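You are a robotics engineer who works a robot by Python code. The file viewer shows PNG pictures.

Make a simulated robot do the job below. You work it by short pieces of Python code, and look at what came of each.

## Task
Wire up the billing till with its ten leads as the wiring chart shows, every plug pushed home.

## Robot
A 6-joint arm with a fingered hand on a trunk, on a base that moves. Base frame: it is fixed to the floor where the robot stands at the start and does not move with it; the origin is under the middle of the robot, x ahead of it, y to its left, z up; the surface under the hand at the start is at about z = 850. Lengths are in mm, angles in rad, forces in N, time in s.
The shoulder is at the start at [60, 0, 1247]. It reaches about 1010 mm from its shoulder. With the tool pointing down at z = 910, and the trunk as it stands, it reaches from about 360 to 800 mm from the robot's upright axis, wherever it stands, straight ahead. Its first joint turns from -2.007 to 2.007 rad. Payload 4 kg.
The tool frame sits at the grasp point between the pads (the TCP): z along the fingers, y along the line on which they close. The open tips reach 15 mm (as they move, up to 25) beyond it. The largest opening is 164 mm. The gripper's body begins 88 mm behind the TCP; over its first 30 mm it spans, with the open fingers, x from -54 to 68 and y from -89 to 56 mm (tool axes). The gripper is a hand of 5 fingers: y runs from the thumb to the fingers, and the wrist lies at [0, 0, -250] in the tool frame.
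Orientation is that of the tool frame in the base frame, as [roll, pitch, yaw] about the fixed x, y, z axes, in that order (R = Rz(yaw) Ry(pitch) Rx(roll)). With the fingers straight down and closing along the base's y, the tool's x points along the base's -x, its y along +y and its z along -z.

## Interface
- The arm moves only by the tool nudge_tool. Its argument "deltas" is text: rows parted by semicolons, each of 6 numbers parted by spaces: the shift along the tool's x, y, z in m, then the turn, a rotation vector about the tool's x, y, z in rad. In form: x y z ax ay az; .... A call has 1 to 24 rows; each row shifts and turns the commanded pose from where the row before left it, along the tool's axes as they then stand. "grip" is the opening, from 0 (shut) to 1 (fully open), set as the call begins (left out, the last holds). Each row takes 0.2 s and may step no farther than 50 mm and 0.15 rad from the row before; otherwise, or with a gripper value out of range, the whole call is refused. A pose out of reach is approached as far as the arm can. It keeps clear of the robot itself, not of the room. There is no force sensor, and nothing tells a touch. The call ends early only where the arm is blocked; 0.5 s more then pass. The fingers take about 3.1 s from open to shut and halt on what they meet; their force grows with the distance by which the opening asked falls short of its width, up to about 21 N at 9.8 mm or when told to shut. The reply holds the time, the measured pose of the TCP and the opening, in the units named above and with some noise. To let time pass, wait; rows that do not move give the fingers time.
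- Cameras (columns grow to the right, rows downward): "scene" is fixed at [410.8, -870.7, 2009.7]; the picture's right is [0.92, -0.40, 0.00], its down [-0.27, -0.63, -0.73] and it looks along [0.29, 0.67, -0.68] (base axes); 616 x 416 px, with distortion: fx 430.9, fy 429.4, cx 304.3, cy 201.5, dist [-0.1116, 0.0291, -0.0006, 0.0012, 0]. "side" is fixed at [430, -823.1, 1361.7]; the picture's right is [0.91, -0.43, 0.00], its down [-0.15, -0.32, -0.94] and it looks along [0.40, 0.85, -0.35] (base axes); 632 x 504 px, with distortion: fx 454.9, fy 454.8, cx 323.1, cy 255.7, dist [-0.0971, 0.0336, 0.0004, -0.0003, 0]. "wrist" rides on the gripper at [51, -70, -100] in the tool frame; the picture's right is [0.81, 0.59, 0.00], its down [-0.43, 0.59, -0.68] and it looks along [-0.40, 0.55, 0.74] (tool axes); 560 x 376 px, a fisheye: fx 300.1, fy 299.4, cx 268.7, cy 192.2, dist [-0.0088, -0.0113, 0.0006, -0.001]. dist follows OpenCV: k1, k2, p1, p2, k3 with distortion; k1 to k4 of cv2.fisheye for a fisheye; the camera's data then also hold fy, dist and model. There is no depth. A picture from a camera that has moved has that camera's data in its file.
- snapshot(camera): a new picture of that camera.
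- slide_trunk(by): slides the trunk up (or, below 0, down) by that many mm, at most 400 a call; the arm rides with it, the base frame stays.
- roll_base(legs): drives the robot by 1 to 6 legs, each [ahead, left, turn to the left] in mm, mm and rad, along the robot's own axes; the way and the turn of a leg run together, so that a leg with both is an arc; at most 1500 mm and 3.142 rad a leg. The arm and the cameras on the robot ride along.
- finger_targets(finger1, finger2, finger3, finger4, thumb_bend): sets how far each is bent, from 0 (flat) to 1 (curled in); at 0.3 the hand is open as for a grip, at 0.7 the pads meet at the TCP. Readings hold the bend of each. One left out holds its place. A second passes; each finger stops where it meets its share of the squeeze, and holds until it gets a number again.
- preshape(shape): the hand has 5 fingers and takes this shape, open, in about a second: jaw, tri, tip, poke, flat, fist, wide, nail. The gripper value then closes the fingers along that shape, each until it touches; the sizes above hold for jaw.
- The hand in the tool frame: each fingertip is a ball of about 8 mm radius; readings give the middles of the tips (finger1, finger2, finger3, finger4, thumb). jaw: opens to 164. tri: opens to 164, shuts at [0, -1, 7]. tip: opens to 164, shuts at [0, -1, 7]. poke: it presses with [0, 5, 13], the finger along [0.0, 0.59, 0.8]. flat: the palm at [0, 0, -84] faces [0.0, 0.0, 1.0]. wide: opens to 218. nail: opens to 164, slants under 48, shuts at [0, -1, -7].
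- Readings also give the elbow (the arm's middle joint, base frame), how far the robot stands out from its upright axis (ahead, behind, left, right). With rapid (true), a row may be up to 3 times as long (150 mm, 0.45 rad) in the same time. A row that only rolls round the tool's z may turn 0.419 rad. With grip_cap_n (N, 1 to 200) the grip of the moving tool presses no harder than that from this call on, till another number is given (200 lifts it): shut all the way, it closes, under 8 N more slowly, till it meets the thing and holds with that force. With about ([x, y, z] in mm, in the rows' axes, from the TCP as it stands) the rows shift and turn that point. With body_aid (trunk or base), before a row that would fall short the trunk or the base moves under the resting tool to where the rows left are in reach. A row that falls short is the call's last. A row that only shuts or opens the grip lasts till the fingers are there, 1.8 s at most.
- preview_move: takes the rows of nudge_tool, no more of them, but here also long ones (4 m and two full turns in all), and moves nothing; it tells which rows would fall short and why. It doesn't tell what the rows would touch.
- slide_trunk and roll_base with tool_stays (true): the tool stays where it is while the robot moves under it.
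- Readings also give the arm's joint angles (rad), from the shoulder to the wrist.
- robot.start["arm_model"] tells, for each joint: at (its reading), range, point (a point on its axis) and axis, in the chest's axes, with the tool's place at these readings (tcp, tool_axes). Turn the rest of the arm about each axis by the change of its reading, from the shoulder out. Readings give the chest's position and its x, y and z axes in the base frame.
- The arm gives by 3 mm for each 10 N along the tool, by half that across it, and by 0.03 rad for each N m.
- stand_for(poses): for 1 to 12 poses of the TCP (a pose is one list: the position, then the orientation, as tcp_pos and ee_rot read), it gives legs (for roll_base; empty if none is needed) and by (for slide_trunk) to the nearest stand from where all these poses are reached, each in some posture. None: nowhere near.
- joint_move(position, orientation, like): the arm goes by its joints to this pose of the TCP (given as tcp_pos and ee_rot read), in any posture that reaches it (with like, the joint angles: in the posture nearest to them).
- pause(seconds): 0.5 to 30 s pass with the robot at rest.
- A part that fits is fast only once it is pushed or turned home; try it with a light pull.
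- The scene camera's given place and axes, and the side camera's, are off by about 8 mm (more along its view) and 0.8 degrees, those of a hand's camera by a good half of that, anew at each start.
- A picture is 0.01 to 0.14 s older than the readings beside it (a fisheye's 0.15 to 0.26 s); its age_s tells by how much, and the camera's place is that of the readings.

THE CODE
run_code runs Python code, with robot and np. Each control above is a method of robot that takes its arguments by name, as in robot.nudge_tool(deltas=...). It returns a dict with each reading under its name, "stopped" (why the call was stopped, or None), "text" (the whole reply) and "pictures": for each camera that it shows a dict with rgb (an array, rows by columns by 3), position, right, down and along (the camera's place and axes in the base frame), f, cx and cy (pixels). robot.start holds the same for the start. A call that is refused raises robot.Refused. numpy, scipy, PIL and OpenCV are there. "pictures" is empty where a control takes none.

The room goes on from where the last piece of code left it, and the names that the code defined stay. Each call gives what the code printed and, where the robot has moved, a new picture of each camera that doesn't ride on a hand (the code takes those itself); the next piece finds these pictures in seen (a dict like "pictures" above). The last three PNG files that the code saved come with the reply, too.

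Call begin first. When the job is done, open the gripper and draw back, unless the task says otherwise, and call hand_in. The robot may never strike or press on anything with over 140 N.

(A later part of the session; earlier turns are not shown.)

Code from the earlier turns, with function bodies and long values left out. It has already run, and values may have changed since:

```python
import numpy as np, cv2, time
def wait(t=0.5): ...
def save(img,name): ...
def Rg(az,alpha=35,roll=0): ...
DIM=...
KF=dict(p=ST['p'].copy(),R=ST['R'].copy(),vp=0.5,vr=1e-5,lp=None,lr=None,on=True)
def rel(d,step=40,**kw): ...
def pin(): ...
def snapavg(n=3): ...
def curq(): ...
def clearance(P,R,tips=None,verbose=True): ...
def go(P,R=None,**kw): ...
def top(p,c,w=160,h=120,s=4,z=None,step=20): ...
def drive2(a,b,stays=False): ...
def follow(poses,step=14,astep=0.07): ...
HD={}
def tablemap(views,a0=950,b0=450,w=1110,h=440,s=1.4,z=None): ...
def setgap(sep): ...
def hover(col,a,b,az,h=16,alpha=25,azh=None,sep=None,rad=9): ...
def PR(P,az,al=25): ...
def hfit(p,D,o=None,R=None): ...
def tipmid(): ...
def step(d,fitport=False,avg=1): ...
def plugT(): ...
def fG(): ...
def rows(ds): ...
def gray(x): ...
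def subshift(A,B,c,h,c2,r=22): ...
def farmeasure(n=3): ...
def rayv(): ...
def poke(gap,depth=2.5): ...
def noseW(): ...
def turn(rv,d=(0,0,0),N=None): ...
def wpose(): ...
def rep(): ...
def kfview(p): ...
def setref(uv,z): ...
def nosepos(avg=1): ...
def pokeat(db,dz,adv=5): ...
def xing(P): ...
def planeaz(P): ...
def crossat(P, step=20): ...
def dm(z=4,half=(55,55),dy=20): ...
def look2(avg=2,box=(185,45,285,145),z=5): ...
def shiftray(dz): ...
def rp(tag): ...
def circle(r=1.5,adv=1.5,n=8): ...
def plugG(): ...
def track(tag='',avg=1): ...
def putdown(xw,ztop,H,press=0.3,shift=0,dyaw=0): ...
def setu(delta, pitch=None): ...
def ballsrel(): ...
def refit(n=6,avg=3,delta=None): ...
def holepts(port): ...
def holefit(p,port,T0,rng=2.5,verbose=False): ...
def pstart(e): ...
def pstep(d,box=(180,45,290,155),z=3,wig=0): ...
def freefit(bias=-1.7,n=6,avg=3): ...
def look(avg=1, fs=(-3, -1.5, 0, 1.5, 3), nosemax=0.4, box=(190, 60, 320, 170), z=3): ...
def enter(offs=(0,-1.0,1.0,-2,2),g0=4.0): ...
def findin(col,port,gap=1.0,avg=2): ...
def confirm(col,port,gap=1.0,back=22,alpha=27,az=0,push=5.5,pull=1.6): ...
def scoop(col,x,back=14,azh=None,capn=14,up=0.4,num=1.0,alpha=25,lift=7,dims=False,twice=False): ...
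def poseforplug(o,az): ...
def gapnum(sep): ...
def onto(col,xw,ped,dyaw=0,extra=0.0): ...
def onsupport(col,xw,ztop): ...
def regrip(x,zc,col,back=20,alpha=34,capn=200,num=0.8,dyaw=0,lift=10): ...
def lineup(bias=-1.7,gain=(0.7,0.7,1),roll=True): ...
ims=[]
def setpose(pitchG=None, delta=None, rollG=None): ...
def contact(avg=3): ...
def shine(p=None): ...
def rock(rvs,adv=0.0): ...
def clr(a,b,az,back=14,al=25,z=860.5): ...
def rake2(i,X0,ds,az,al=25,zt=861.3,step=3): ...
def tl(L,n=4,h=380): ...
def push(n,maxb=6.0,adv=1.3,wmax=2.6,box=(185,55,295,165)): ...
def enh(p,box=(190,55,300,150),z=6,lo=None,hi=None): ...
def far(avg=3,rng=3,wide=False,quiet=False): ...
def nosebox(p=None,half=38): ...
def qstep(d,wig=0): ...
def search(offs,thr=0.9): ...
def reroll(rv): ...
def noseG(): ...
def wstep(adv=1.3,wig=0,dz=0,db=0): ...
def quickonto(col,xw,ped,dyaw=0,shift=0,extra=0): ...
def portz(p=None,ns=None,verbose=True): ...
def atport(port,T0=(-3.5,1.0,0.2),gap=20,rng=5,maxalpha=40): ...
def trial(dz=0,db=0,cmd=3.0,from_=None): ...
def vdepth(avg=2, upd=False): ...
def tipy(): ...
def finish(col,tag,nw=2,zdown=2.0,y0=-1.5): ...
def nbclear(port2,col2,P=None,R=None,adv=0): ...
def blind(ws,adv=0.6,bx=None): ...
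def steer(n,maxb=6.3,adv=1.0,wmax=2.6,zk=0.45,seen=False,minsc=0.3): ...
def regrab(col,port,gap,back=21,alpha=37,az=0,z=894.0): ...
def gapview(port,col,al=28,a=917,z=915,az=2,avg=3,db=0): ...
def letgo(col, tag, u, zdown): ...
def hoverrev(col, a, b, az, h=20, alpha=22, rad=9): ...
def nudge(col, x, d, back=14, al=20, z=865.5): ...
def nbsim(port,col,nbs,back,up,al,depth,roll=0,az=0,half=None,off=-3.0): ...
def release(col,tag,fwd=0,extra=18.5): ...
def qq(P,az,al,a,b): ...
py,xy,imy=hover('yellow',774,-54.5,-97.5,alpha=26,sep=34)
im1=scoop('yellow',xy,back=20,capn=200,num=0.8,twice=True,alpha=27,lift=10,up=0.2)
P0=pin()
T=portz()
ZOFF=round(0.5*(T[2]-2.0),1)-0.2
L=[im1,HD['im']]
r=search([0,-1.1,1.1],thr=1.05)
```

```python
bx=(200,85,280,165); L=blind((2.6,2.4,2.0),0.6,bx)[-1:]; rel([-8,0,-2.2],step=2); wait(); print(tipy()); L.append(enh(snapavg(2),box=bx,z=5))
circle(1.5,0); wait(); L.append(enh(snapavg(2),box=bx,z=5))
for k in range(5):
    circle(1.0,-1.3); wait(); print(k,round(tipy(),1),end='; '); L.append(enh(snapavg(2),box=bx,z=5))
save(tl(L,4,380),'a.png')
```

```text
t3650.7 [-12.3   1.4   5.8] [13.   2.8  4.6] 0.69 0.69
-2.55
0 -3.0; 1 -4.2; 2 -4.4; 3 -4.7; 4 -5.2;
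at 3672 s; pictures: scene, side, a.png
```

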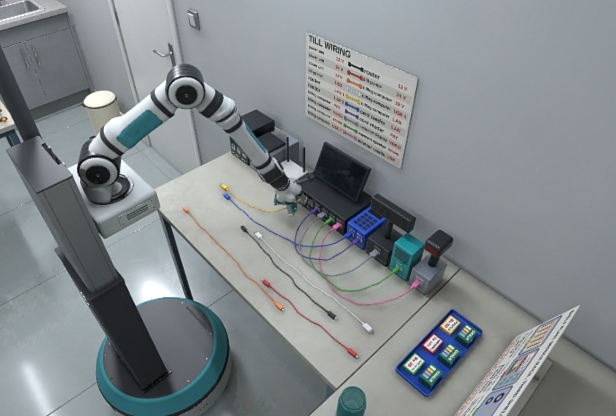

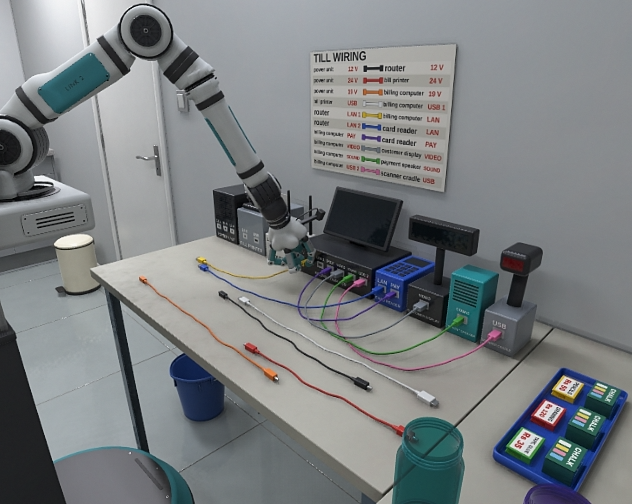

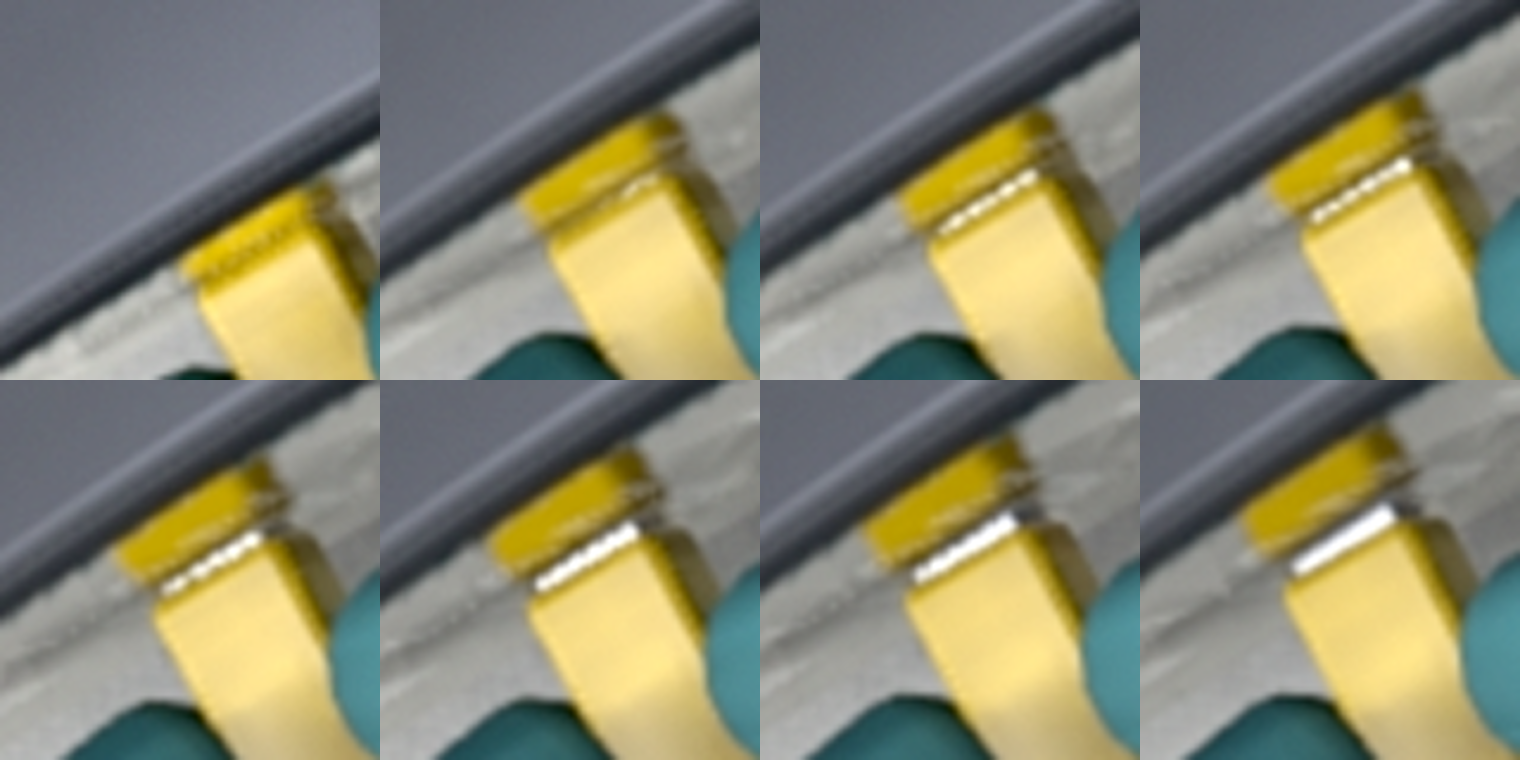

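```python
rel([7,0,0.8],step=2); rel([4.5,0,1.4],step=2); wait(); print(tipy()); L=blind((2.2,2.6,2.6,2.6,2.4,2.0),0.9,bx)[-3:]
L.append(letgo('yellow','cLAN',6.5,2.0)); L.append(gapview('cLAN','yellow')); save(tl(L,5,300),'a.png'); rel([-45,0,25],step=12)
follow([PR([800,60,960],40,24),PR([770,160,960],60,22)]); wait(); p=kfview(snapavg(2)); save(top(p,[790,200],200,150,3),'b.png')
```

```text
0.6000000000000001
 t3693.9 [-11.6   0.6   4.8] [13.3  3.1  4.7] 0.69 0.69
tipy -1.0
open t3698.0 [-16.8  -5.3   6.3] [17.4 -6.1  7.6] 0.65 0.65
['sSND', 'scUSB', 'purpleR', 'cUSB2', 'cPAY', 'cSND', 'crLAN', 'dVID', 'cVID', 'cLAN']
cLAN k -0.09 clear 10;
at 3712 s; pictures: scene, side, a.png, b.png
```

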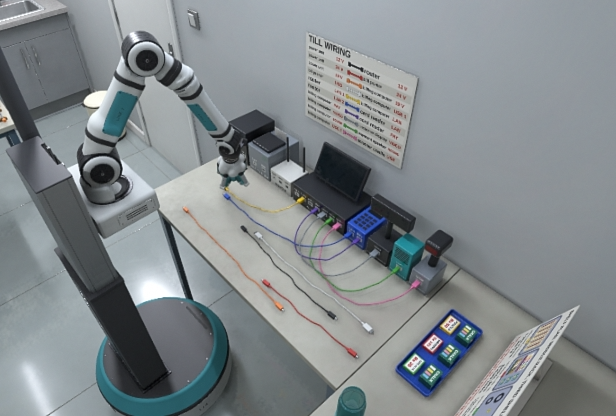

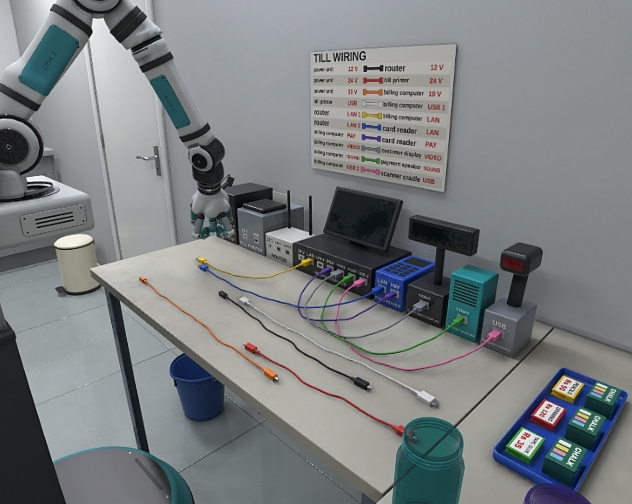

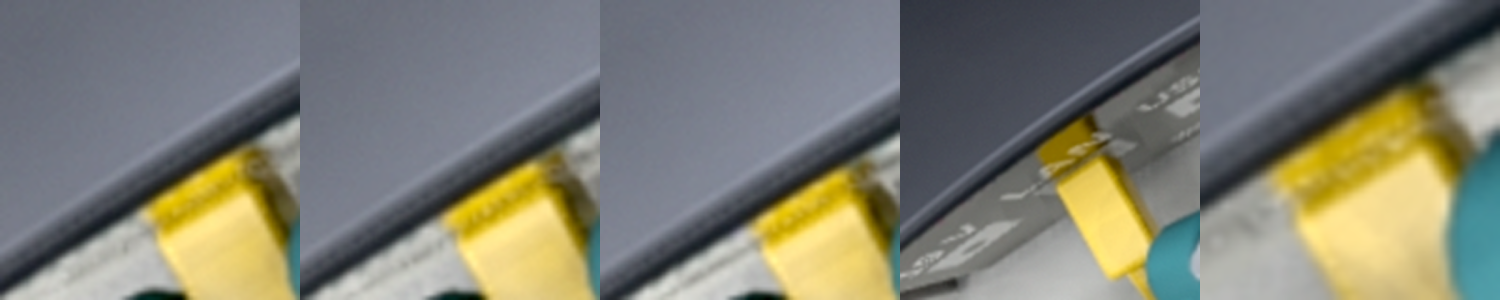

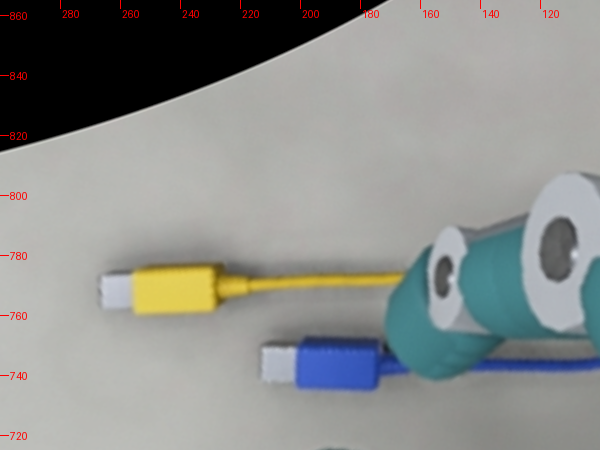

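```python
def fetch(col,a,b,az,back=20,alpha=27,sep=None,rad=7):
    p,x,im=hover(col,a,b,az,alpha=alpha-1,sep=DIM[col][1]+20 if sep is None else sep,rad=rad)
    ims.clear(); im1=scoop(col,x,back=back,capn=200,num=0.8,twice=True,alpha=alpha,lift=10,up=0.2)
    if HD['score']<0.15: raise RuntimeError('not held?')
    setpose(alpha-22,8.4-DIM[col][2]/2,0); return [im,im1]
def seek(port,offs=(0,1.1,-1.1),z0=-1.7,db=-0.4,thr=1.05):
    global ZOFF
    ZOFF=z0; e=atport(port); T=portz(); ZOFF=round(0.6*float(np.clip(T[2],z0-2.5,z0+2.5))+0.4*z0,1); L=[HD['im']]
    ims.clear(); e=far(); r=search([(o,db) for o in offs],thr=thr); print('entered',r); return r,L+ims
follow([PR([748,172,915],85,26)]); L=fetch('blue',744.4,202,88); P0=pin()
follow([PR([P0[0],P0[1]-3,905],86,27),PR([790,100,922],45,28),PR([850,42,912],4,30)],step=14); wait(); track('carried')
r,L2=seek('roL2'); save(tl(L[1:]+L2,5,300),'a.png'); print(curq())
```

```text
gap 0.654 [  5.8 -16.8   5.7   5.7  17.2   7.1]
plug [744.47 202.1 ] 88.07359484785576 score 0.54
touch at 860.0 read 859.6 [ 0.   0.   0.   0.4  0.6 -1. ]
[  6.2 -16.9   5.3   5.   17.6   6.7]
front centre rel pinch (f,l,u) [19.66 -1.38 -2.5 ] roll,pitch(down+),yaw [-0.1   2.19 -1.2 ]
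light t3729.0 [-15.   -5.2   6.7] [16.  -4.5  7.2] 0.66 0.66
curl t3731.5 [-13.2  -3.6   4.5] [14.3 -2.8  5.2] 0.68 0.68
lift t3734.8 [-12.9  -2.    4.6] [13.1 -2.1  6. ] 0.68 0.68
(array([13.69,  1.17, -5.02]), array([ 0.8,  6.8, -1.4])) balls [-17.   -1.6   2.4] sc 0.48
set (array([13.86,  1.13, -5.  ]), array([-0.1,  5. , -2.3])) balls [-17.1  -1.9   2.9]
carried (array([14.2 ,  1.  , -5.03]), array([-0.2,  5. , -3.3])) sc 0.50
clear at home 8.8 [0.37 0.78 2.   2.15 0.23 0.63]
far: nose-port [-18.19  -0.23  -0.  ] T [-5.1  1.4 -1.7] hole 0.29 edge-hole [-0.  -0.2] rpy [0.2 0.  0.4] sc 0.50
port free z [[-4.7, 2.0, -2.8], [-4.8, 1.8, -2.4], [-4.9, 1.5, -2.0]]
far: nose-port [-18.34  -0.45   0.4 ] T [-4.9  1.7 -2.1] hole 0.29 edge-hole [ 0. -0.] rpy [0.2 0.  0.4] sc 0.50
trial dz 0.0 db -0.4 | berr [ 0.67 -0.71] back 0.05 0.03 0.38 nose left 0.48 0.11 sc 0.46
entered (0, -0.4)
[0.36 0.79 1.95 2.02 0.21 0.78]
at 3755 s; pictures: scene, side, a.png
```

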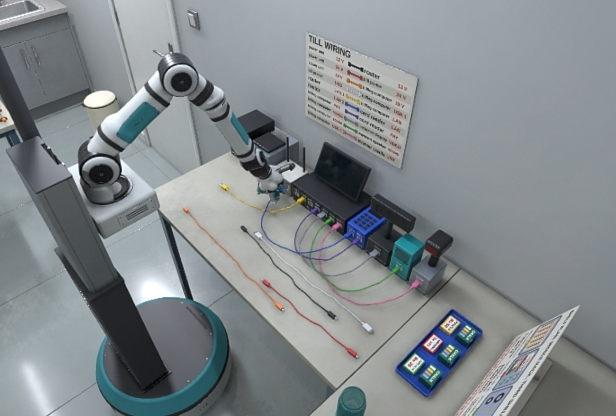

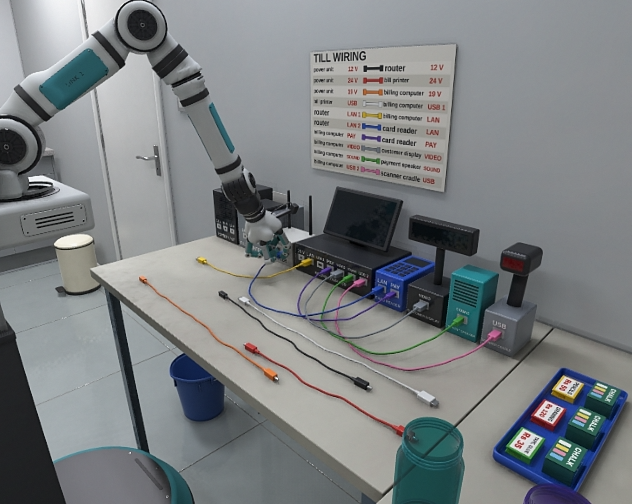

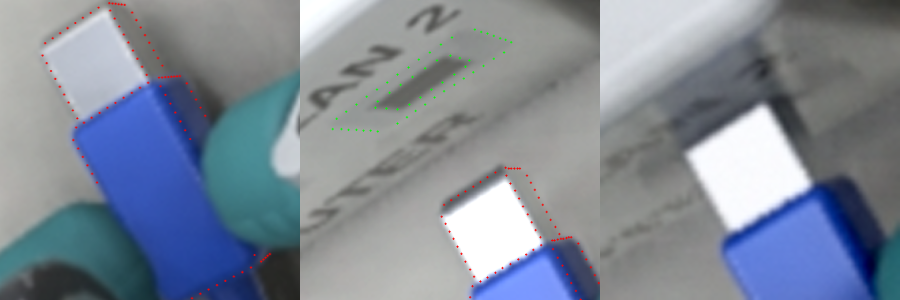

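```python
ims.clear(); steer(16,maxb=7.0,adv=1.25,minsc=0.25); save(tl(ims[-10:],5,300),'a.png'); clearance(pin(),KF['R'])
```

```text
cmd 4.2 back 0.97 dep 2.74 noseL 0.74 yaw -2.5 sc 0.48
cmd 5.5 back 1.08 dep 3.82 noseL 1.03 yaw -1.9 sc 0.48
cmd 6.8 back 1.54 dep 4.37 noseL 0.13 yaw -3.6 sc 0.53
cmd 8.0 back 1.77 dep 5.26 noseL -0.53 yaw -5.3 sc 0.44
cmd 9.2 back 1.80 dep 6.45 noseL 0.24 yaw -4.0 sc 0.49
cmd 10.5 back 2.16 dep 7.14 noseL 0.07 yaw -4.6 sc 0.44
cmd 11.8 back 2.60 dep 7.73 noseL -0.83 yaw -7.1 sc 0.39
cmd 13.0 back 3.04 dep 8.28 noseL -0.24 yaw -5.8 sc 0.34
cmd 14.2 back 3.66 dep 8.57 noseL 0.30 yaw -4.7 sc 0.40
cmd 15.5 back 4.37 dep 8.73 noseL -0.70 yaw -6.3 sc 0.40
cmd 16.8 back 3.90 dep 10.70 noseL -0.75 yaw -6.6 sc 0.37
cmd 18.0 back 4.70 dep 10.72 noseL -1.42 yaw -8.3 sc 0.33
cmd 19.2 back 4.72 dep 11.93 noseL -1.05 yaw -9.7 sc 0.26
cmd 20.5 back 5.74 dep 11.60 noseL -1.04 yaw -10.0 sc 0.24
 t3797.6 [-14.2   0.6   5.7] [12.2  0.9  4. ] 0.69 0.7
clear [(9.9, 'ro', 'f1'), (11.1, 'comp', 'f1'), (64.7, 'pr', 'f4')] table f1,f2,f3,f4,th,cam [ 39.7  42.4  43.2  38.4  60.1 163.5]
at 3798 s; pictures: scene, side, a.png
```

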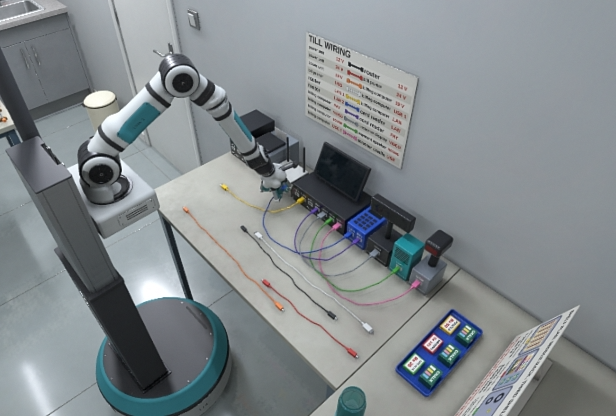

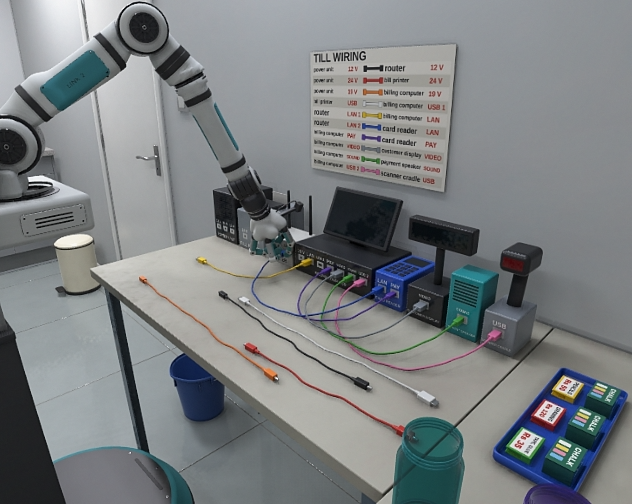

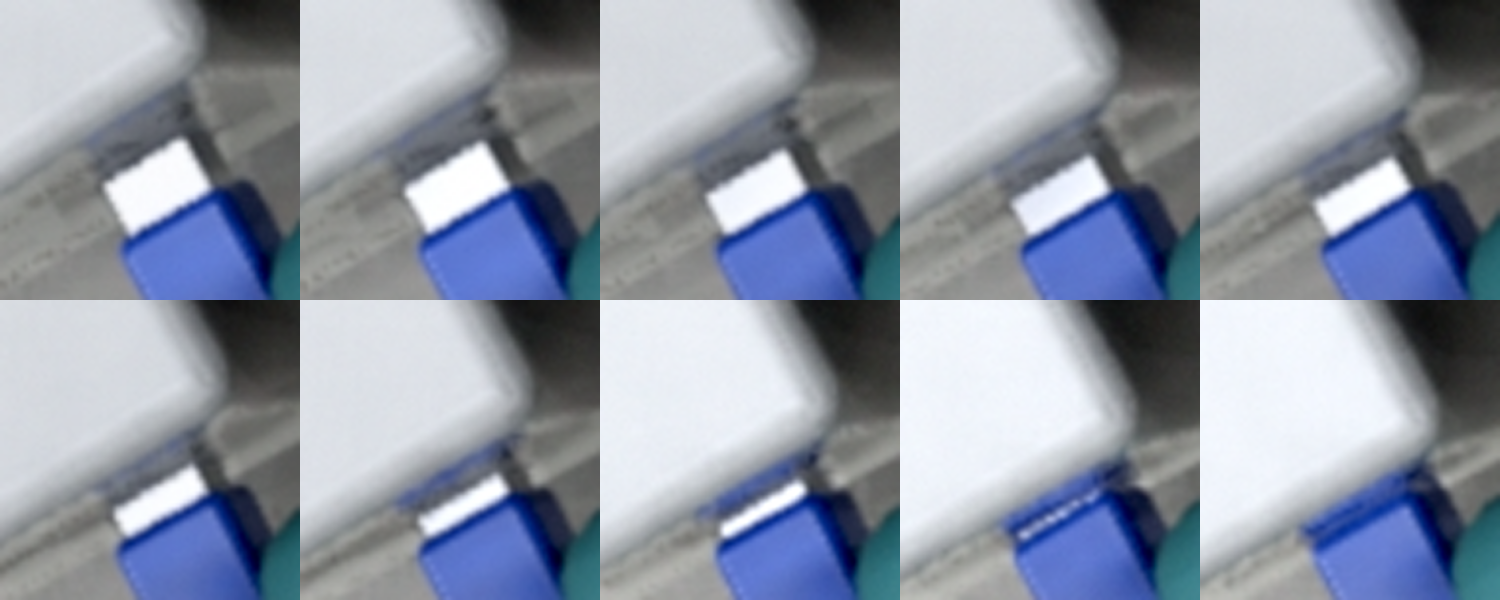

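```python
def done(col,port,zdown=1.0,u=6.3,al=28):
    bx=(200,85,280,165); rel([0.2,0,-1.0]); L=blind((2.4,1.8,1.0),0.45,bx)[-1:]
    L.append(letgo(col,port,u,zdown)); L.append(gapview(port,col,al=al)); rel([-45,0,25],step=12); return L
L0=done('blue','roL2'); follow([PR([810,130,945],45,25),PR([772,225,910],88,26)])
L=fetch('yellow',768,255,91,back=21); P0=pin()
follow([PR([P0[0],P0[1]-3,905],88,27),PR([800,150,922],45,28),PR([850,82,912],4,30)],step=14); wait(); track('carried'); print(curq())
save(tl(L0+L,5,300),'a.png')
```

```text
t3807.9 [-13.1   1.    5.7] [13.2  0.7  4.2] 0.69 0.7
tipy -2.7
open t3812.1 [-16.3  -5.    5.6] [17.8 -5.3  6.6] 0.65 0.65
['sSND', 'scUSB', 'purpleR', 'cUSB2', 'cPAY', 'cSND', 'crLAN', 'dVID', 'cVID', 'cLAN', 'roL2']
roL2 k -0.08 clear 11; gap 0.654 [  6.2 -17.1   7.7   6.1  18.4   6. ]
plug [769.82 255.08] 91.63336601641724 score 0.59
touch at 860.5 read 860.8 [ 0.9 -0.1 -1.3  0.3 -1.1 -0.5]
[  5.9 -16.3   6.1   6.4  17.3   5.5]
front centre rel pinch (f,l,u) [21.39  0.17 -3.15] roll,pitch(down+),yaw [-0.13  1.96 -0.34]
light t3838.8 [-14.3  -5.4   7.3] [15.7 -5.2  6.8] 0.67 0.66
curl t3841.3 [-11.4  -4.6   5.1] [13.6 -2.9  5.2] 0.69 0.68
lift t3845.2 [-11.8  -2.2   5.3] [13.5 -2.3  5.4] 0.69 0.68
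(array([15.99,  0.38, -3.98]), array([ 0.6,  5.4, -1.6])) balls [-19.   -1.7   1.6] sc 0.54
set (array([16.09,  0.79, -5.13]), array([-0. ,  5. , -1.9])) balls [-19.1  -2.3   2.9]
carried (array([16.18,  0.87, -5.14]), array([-0. ,  5. , -2.1])) sc 0.57
[0.3  0.67 2.18 2.46 0.27 0.37]
at 3852 s; pictures: scene, side, a.png
```

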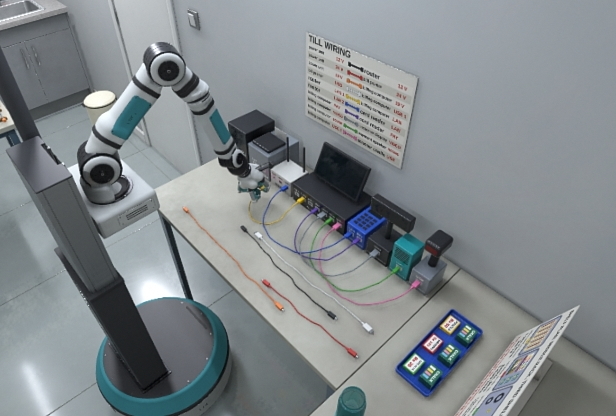

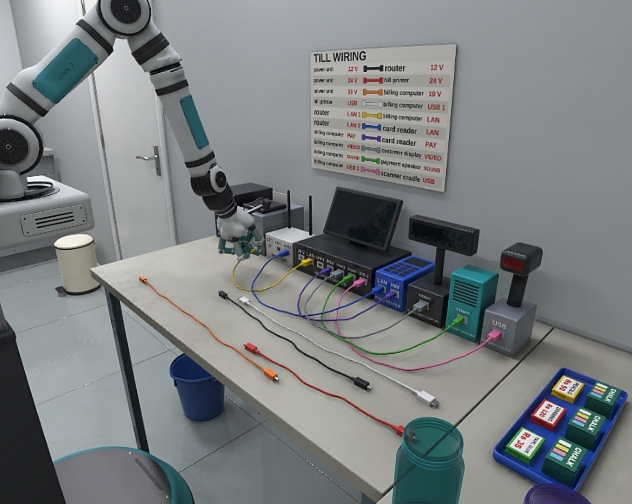

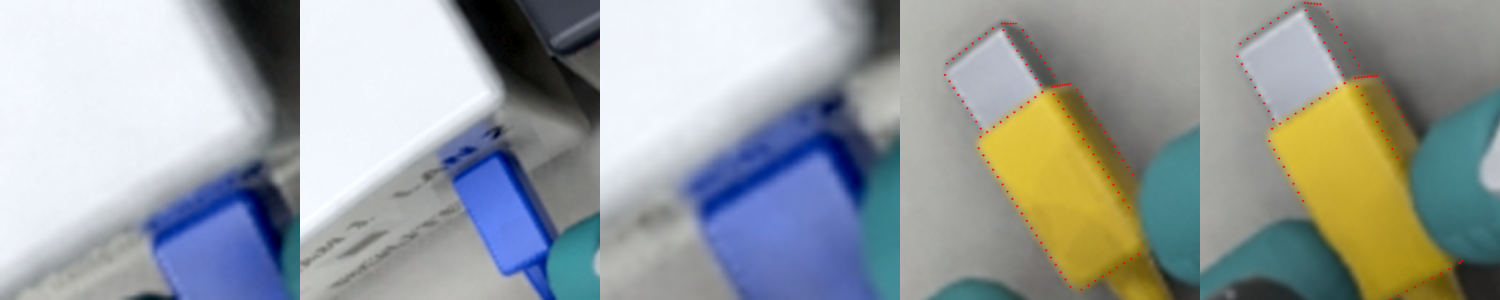

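```python
r,L2=seek('roL1',z0=-2.0); print(nbclear('roL2','blue',adv=13),curq())
if r is not None:
    ims.clear(); steer(16,maxb=7.0,adv=1.25,minsc=0.25,zk=0.35,wmax=2.4); L2+=ims[-(10-len(L2)):]
save(tl(L2,5,300),'a.png')
```

```text
clear at home 11.2 [0.28 0.76 2.05 2.46 0.22 0.43]
far: nose-port [-19.52  -1.53   0.03] T [-4.   2.1 -2. ] hole 0.33 edge-hole [ 0.2 -0.1] rpy [ 0.1  0.  -0.2] sc 0.51
port free z [[-3.9, 2.1, -2.0], [-4.2, 1.5, -1.2], [-4.5, 1.3, -0.7]]
far: nose-port [-19.27  -1.2   -0.47] T [-4.2  1.8 -1.5] hole 0.33 edge-hole [ 0.2 -0.2] rpy [ 0.1  0.  -0.2] sc 0.49
trial dz 0.0 db -0.4 | berr [ 0.89 -0.52] back 0.01 0.31 1.01 nose left 0.23 0.75 sc 0.53
entered (0, -0.4)
(np.float64(4.9), 0) [0.27 0.78 1.99 2.33 0.19 0.56]
cmd 4.2 back 1.14 dep 2.49 noseL -0.12 yaw -3.3 sc 0.52
cmd 5.5 back 1.62 dep 3.00 noseL 0.15 yaw -2.9 sc 0.51
cmd 6.8 back 1.74 dep 4.06 noseL 0.06 yaw -3.1 sc 0.51
cmd 8.0 back 1.90 dep 5.06 noseL -0.35 yaw -4.0 sc 0.51
cmd 9.2 back 2.42 dep 5.51 noseL 0.11 yaw -3.5 sc 0.49
cmd 10.5 back 2.88 dep 6.04 noseL 0.09 yaw -3.7 sc 0.46
cmd 11.8 back 2.97 dep 7.15 noseL 0.11 yaw -4.0 sc 0.43
cmd 13.0 back 3.94 dep 6.90 noseL 0.40 yaw -3.4 sc 0.43
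cmd 14.2 back 4.39 dep 7.45 noseL -0.08 yaw -4.5 sc 0.40
cmd 15.5 back 4.96 dep 7.82 noseL 0.12 yaw -4.0 sc 0.42
cmd 16.8 back 5.27 dep 8.59 noseL -0.14 yaw -4.5 sc 0.41
cmd 18.0 back 5.18 dep 9.98 noseL -1.69 yaw -7.6 sc 0.34
cmd 19.2 back 5.38 dep 10.92 noseL -0.27 yaw -6.4 sc 0.27
cmd 20.5 back 2.24 dep 17.04 noseL 0.01 yaw -3.0 sc 0.28
tracker jump
 t3909.3 [-12.8  -0.1   3.6] [12.6  0.7  4.2] 0.69 0.7
at 3909 s; pictures: scene, side, a.png
```

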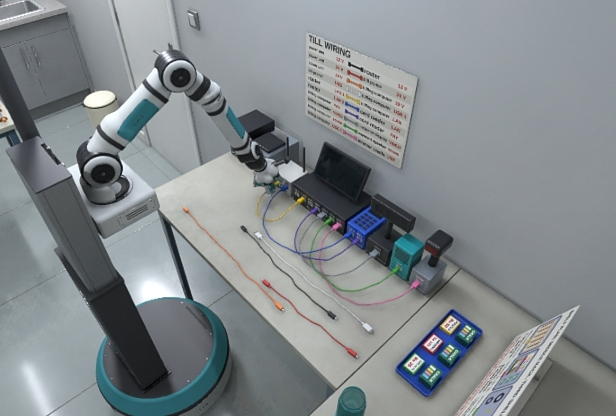

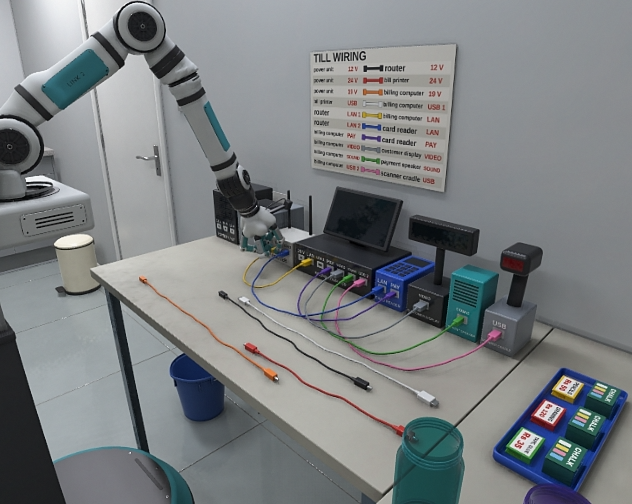

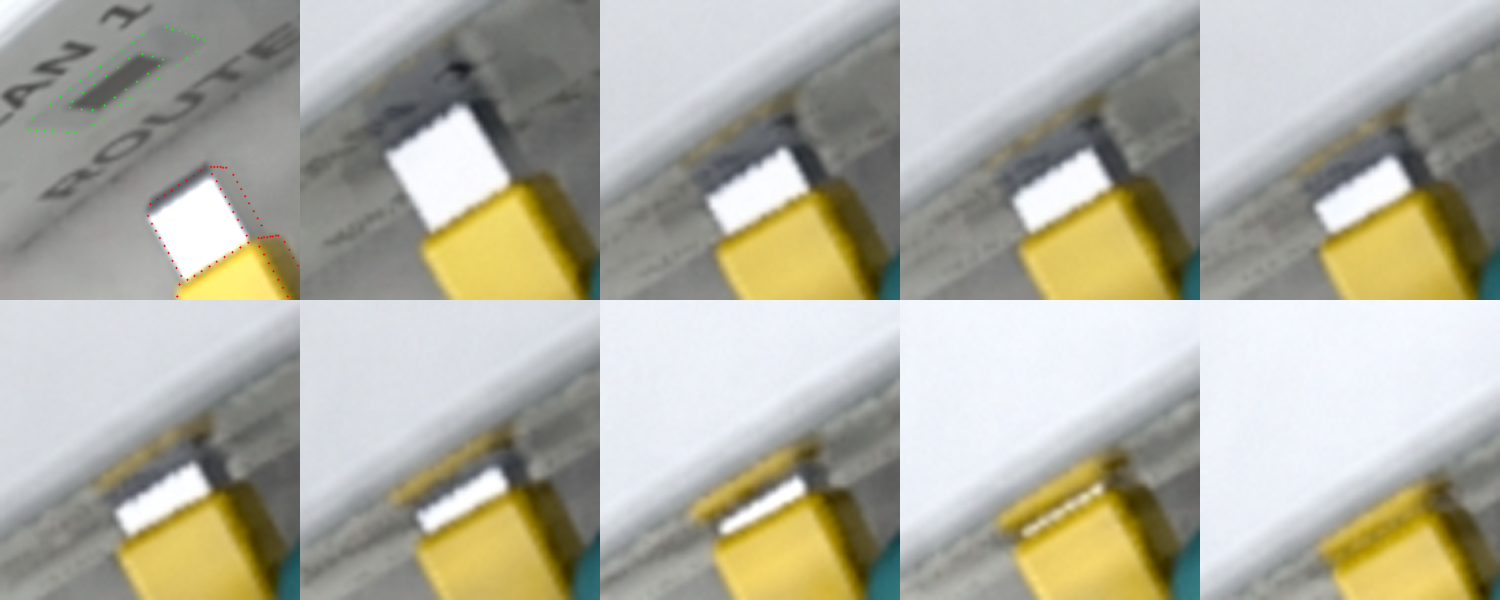

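```python
L0=done('yellow','roL1',u=5.8); save(tl(L0),'b.png')
follow([PR([790,60,985],20,20)]); drive2(150,-60); V=[]
for P,az in (([690,-30,985],25),([600,120,985],50),([640,-190,985],10),([640,-380,985],-5),([640,-540,985],-15)):
    go(P,Rg(az,15,0)); wait(); V.append(kfview(snapavg(1))); print(curq(),end=' ')
save(tablemap(V,a0=850,b0=320,w=980,h=330,s=1.6),'a.png')
```

```text
t3919.2 [-13.4   1.8   4.6] [13.4  1.6  3.4] 0.7 0.7
tipy -1.1
open t3923.2 [-17.5  -3.6   4.5] [19.8 -3.6  3.4] 0.66 0.66
['sSND', 'scUSB', 'purpleR', 'cUSB2', 'cPAY', 'cSND', 'crLAN', 'dVID', 'cVID', 'cLAN', 'roL2', 'roL1']
roL1 k -0.09 clear 11; t 3935.4 p [ 666.51 -178.53  986.6 ] z [ 0.32  0.12 -0.94] y [-0.88 -0.32 -0.34] q [0.415, 0.419, 0.0, 2.232, 0.81, 0.321, 1.665] base [150.92 -63.43   0.03] chest 1254.8
[0.04 0.41 2.2  0.38 0.31 2.35] [-0.32  0.32  2.36  0.5   0.26  2.15] [0.42 0.36 2.29 0.49 0.3  2.12] [0.76 0.53 2.01 0.39 0.42 2.17] [0.94 0.75 1.59 0.28 0.61 2.28]
at 3947 s; pictures: scene, side, b.png, a.png
```

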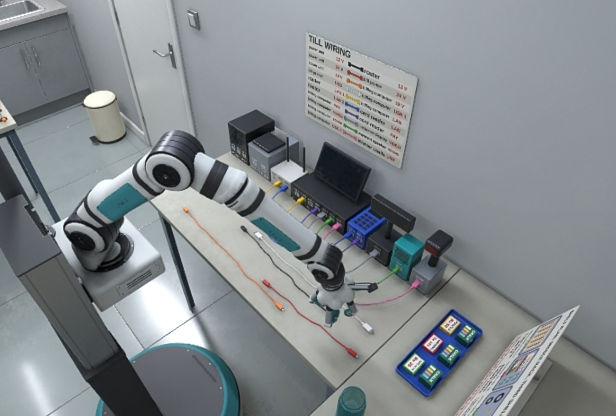

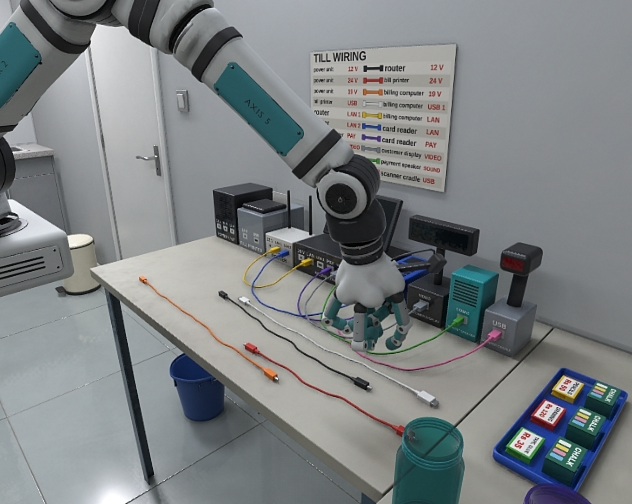

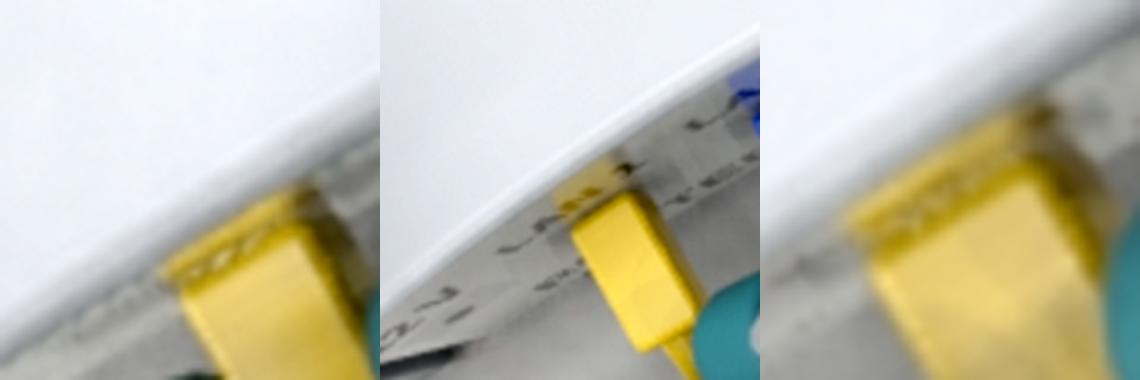

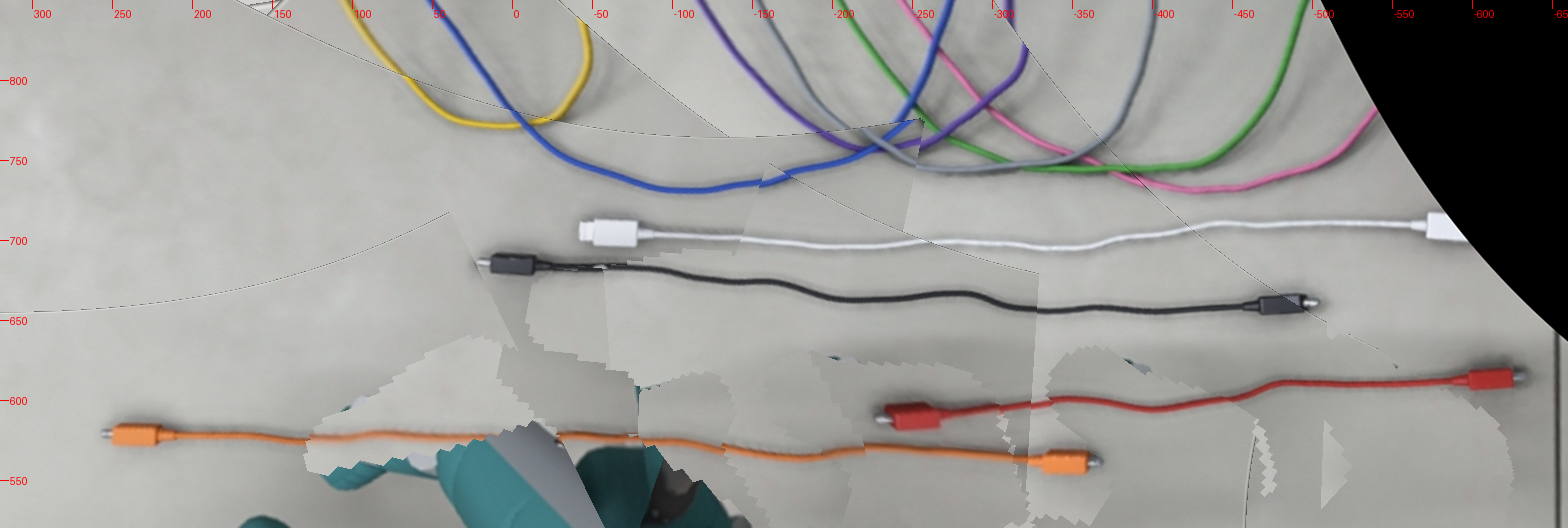

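```python
follow([PR([680,-250,985],20,18),PR([660,-100,960],60,20)]); drive2(200,0)
follow([PR([685,-20,915],86,20)]); pk,xk,imk=hover('black',686,13,88,alpha=18,sep=32)
a,b,az=nudge('black',xk,17,back=22,al=15,z=864)
pk,xk,imk=hover('black',a,b,az-2,alpha=18,h=22,sep=36)
pw,xw,imw=hover('white',705,-50,88,alpha=20,sep=36)
save(tl([imk,imw,top(kfview(pw),[695,-40],130,100,3.8)]),'a.png'); print(curq())
```

```text
t 3956.7 p [703.76 -42.51 962.8 ] z [ 0.17  0.29 -0.94] y [-0.47 -0.81 -0.33] q [0.325, 0.503, 0.0, 2.182, 0.759, 0.496, 1.127] base [202.53  -0.32   0.03] chest 1253.9
gap 0.659 [  5.9 -17.9   5.5   5.7  18.    6.8]
plug [688.28  12.05] 86.43721499270137 score 0.49
gap 0.649 [  5.8 -19.9   5.8   5.9  19.6   5.7]
plug [671.19  14.52] 89.17250090044587 score 0.50
gap 0.649 [  6.1 -19.9   6.1   5.8  21.1   6.3]
plug [707.45 -51.3 ] 86.97359574843944 score 0.48
[0.41 0.8  1.93 0.6  0.61 0.71]
at 3977 s; pictures: scene, side, a.png
```

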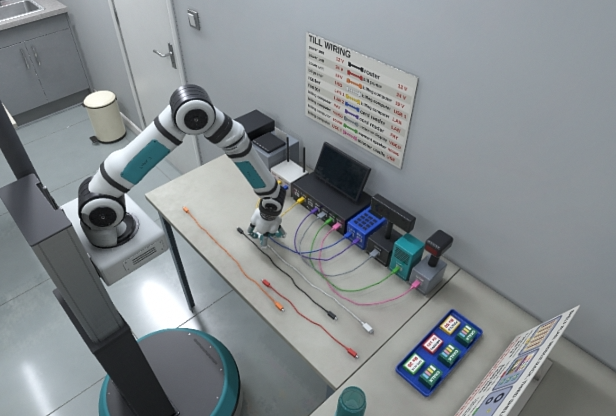

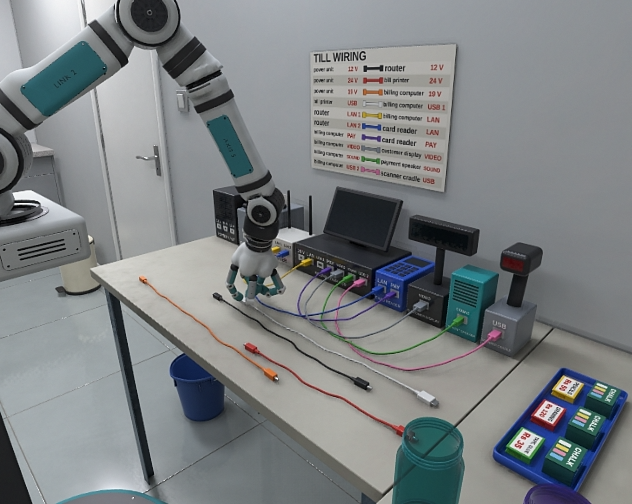

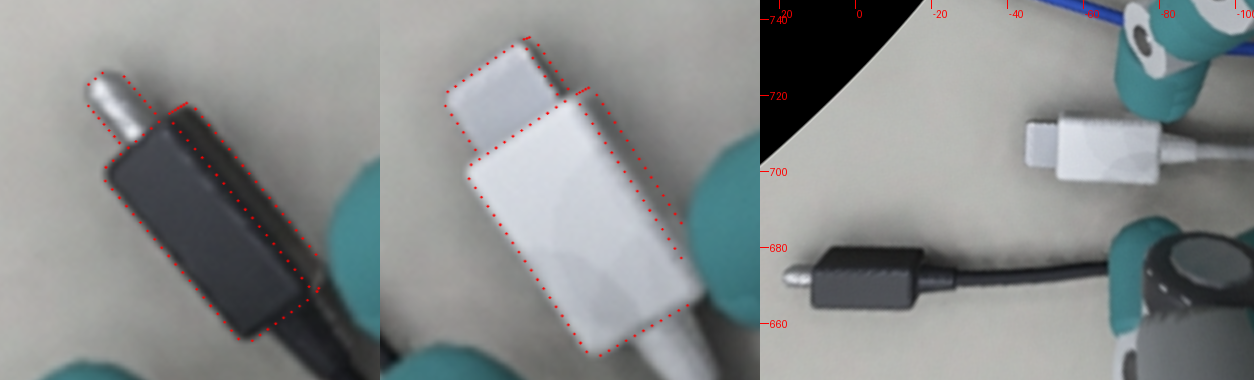

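```python
setgap(33.5); ims.clear(); im1=scoop('white',xw,back=15,lift=14,alpha=22)
try:
    assert HD['score']>0.15
    xs,zc,im2=quickonto('white',xk,'black',shift=1); L=[im1]+ims+[im2]
except Exception as ex:
    print('EX',ex); L=[im1]+ims
save(tl(L,5,380),'a.png')
```

```text
gap 0.655 [  5.7 -17.3   6.4   5.   18.1   7.7]
touch at 860.5 read 860.4 [ 0.2 -1.3  0.8 -0.2 -1.4 -0.1]
[  7.8 -19.    6.5   5.   17.6   7.7]
front centre rel pinch (f,l,u) [15.37  0.58 -3.14] roll,pitch(down+),yaw [-0.14 -3.19  1.55]
light t3989.4 [-16.6  -4.6   5.8] [16.4 -6.3  7. ] 0.66 0.65
curl t3991.9 [-11.7  -1.7   3.8] [17.  -6.1  5.8] 0.7 0.65
lift t3993.7 [-11.7  -1.7   3.8] [17.1 -4.   7.1] 0.7 0.65
(array([10.34,  1.23, -4.47]), array([ 1.4, -2. ,  7.1])) balls [-12.8  -2.2   4.6] sc 0.49
open t4000.0 [-20.   -5.5   7.6] [19.4 -6.   6.1] 0.64 0.64
on support [671.   16.1] 89.2 sc 0.43 | free [671.5  16.  867.7] [-1.5  3.1 90.5] zc 868.7 nominal 866.1 sc 0.52
at 4001 s; pictures: scene, side, a.png
```

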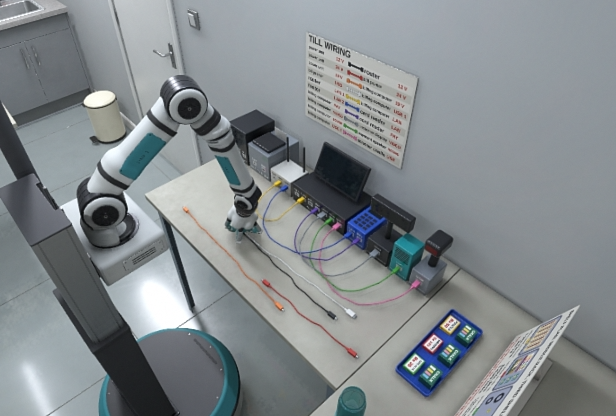

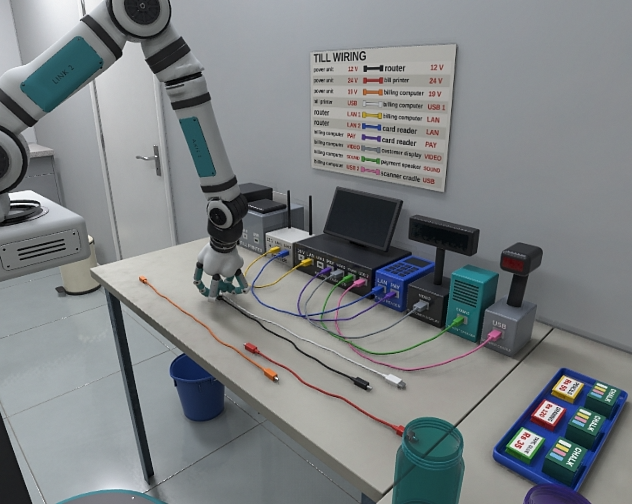

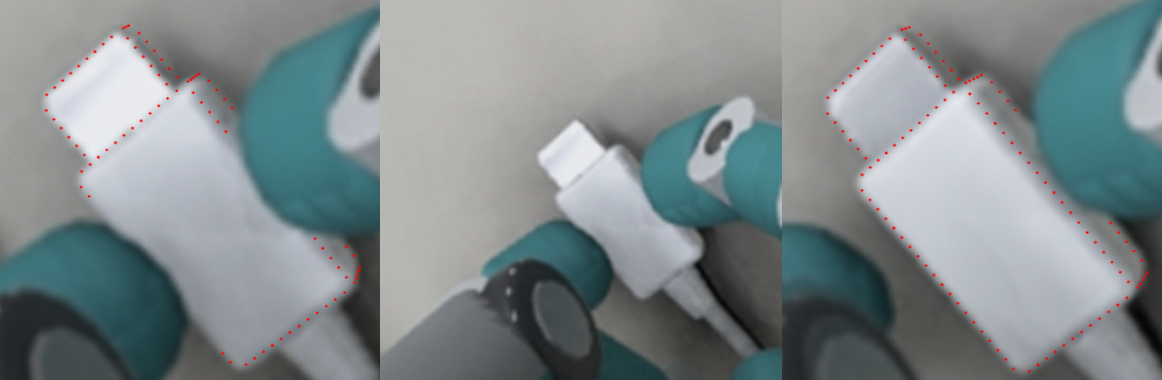

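```python
im=regrip(np.array([671.2,16,np.radians(89.8)]),866.5,'white',back=21.5,alpha=30)
fr=fG(); setpose(0.5*(fr[1][1]+7.5),0.0,0); P0=pin(); ims.clear()
follow([PR([P0[0],P0[1],905],88,30),PR([740,100,925],60,28)],step=14); crossat([800,160,930]); track('crossed')
follow([PR([850,186,912],0,33)]); print(curq()); ZOFF=-1.7; e=atport('prUSB'); T=portz(ns=['prUSB','pr24','ro12','roL1']); save(im,'b.png'); save(tl(ims+[HD['im']]),'a.png')
```

```text
down t4003.9 [-20.   -5.5   7.6] [19.4 -5.6  6.8] 0.64 0.64
light t4007.5 [-15.1  -5.3   6.3] [16.5 -5.1  8.1] 0.66 0.65
sq t4009.6 [-13.8  -3.1   6.6] [14.  -3.6  7.7] 0.67 0.66
lift t4013.5 [-13.9  -2.1   6. ] [13.9 -2.   7.9] 0.67 0.67
(array([17.73,  1.67, -1.23]), array([-0.1, 11.5,  2.9])) balls [-19.5  -0.6  -4.9] sc 0.46
set (array([18.24,  3.11, -5.56]), array([0.1, 9.5, 3.5])) balls [-21.   -1.8   0. ]
cross at [800 160 930] az 16.6 alpha 24.8
[-0.29  0.65  2.05  1.77 -0.11  1.61]
crossed (array([17.79,  3.92, -5.49]), array([0.3, 9.5, 4.8])) sc 0.32
[-0.35  0.78  1.93  1.08 -0.24  2.4 ]
clear at home 12.5 [-0.36  0.89  1.78  1.28 -0.28  2.27]
far: nose-port [-20.01  -0.96   0.09] T [-3.4  1.5 -1.7] hole 0.50 edge-hole [0.3 0.1] rpy [-0.5  0.  -1.2] sc 0.23
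port free z [[-3.5, 1.4, -1.4], [-3.5, 1.4, -1.3], [-3.6, 1.3, -1.2]]
at 4027 s; pictures: scene, side, b.png, a.png
```

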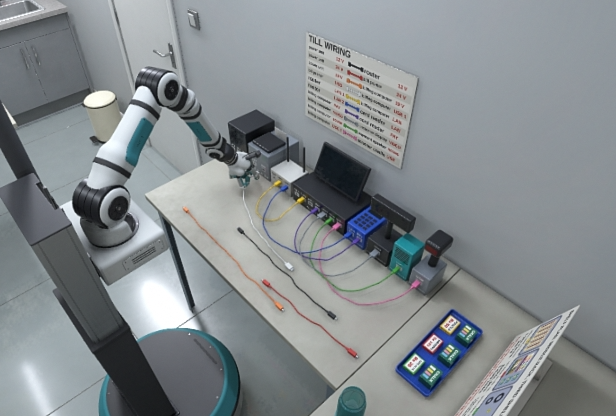

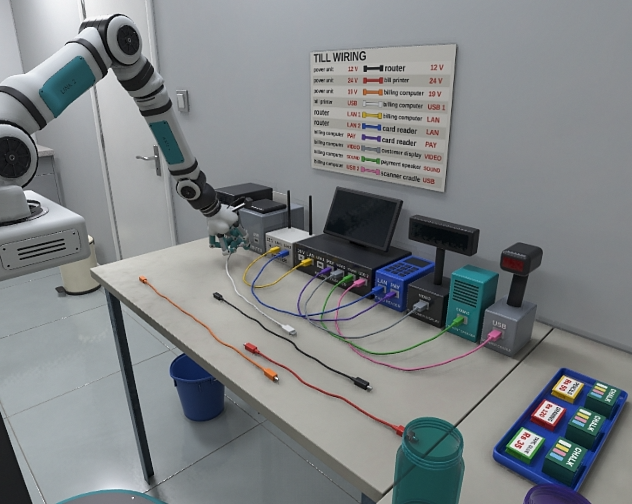

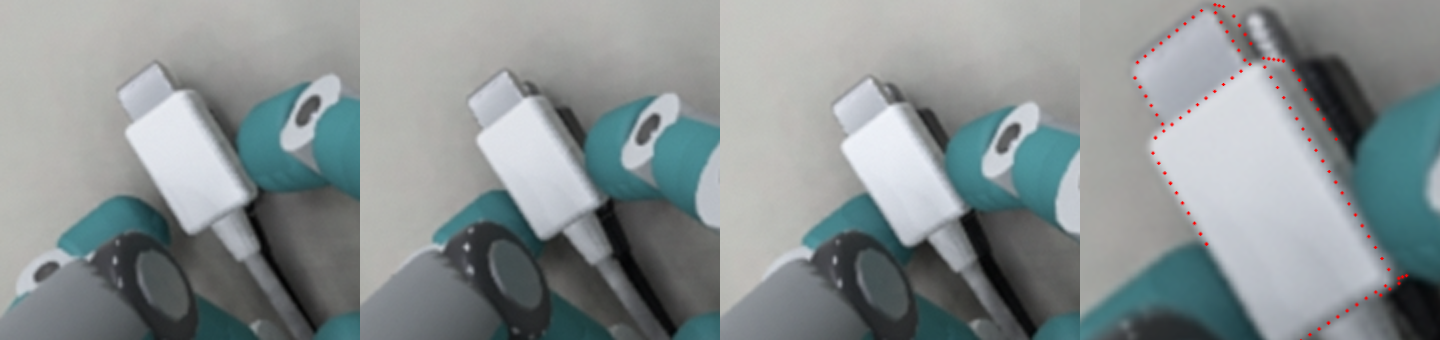

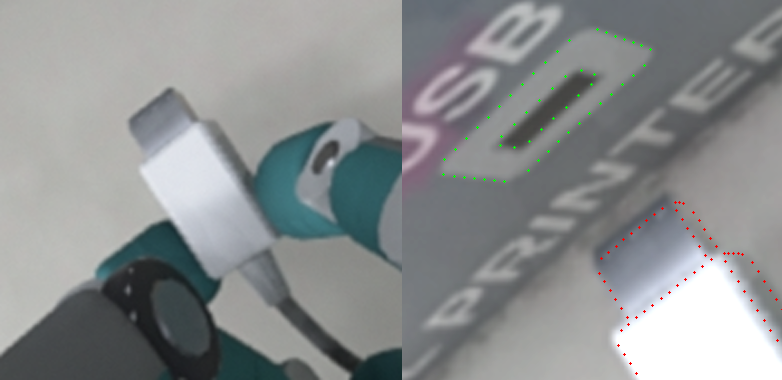

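```python
import inspect
print(HD['port'],HD['D'],ZOFF)
freefit(bias=-1.7)
far(); 
from PIL import Image
Image.fromarray(HD['im']).save('a.png')
Image.fromarray(cv2.resize(HD['p']['rgb'],None,fx=2,fy=2,interpolation=cv2.INTER_CUBIC)).save('b.png')
```

```text
prUSB [26.8, 15.9, 7.6, 8.6, 11.9, 4.5, 0] -1.7
free (array([17.73,  3.83, -4.33]), array([4.2, 7.5, 2.3])) balls [-20.3  -3.   -0.2] world [ 3.9 -2.  -2.4] sc 0.30
far: nose-port [-19.74  -0.67  -0.17] T [-3.4  1.5 -1.7] hole 0.50 edge-hole [0.3 0.1] rpy [ 3.9 -2.  -2.5] sc 0.26
at 4029 s; pictures: scene, side, a.png, b.png
```

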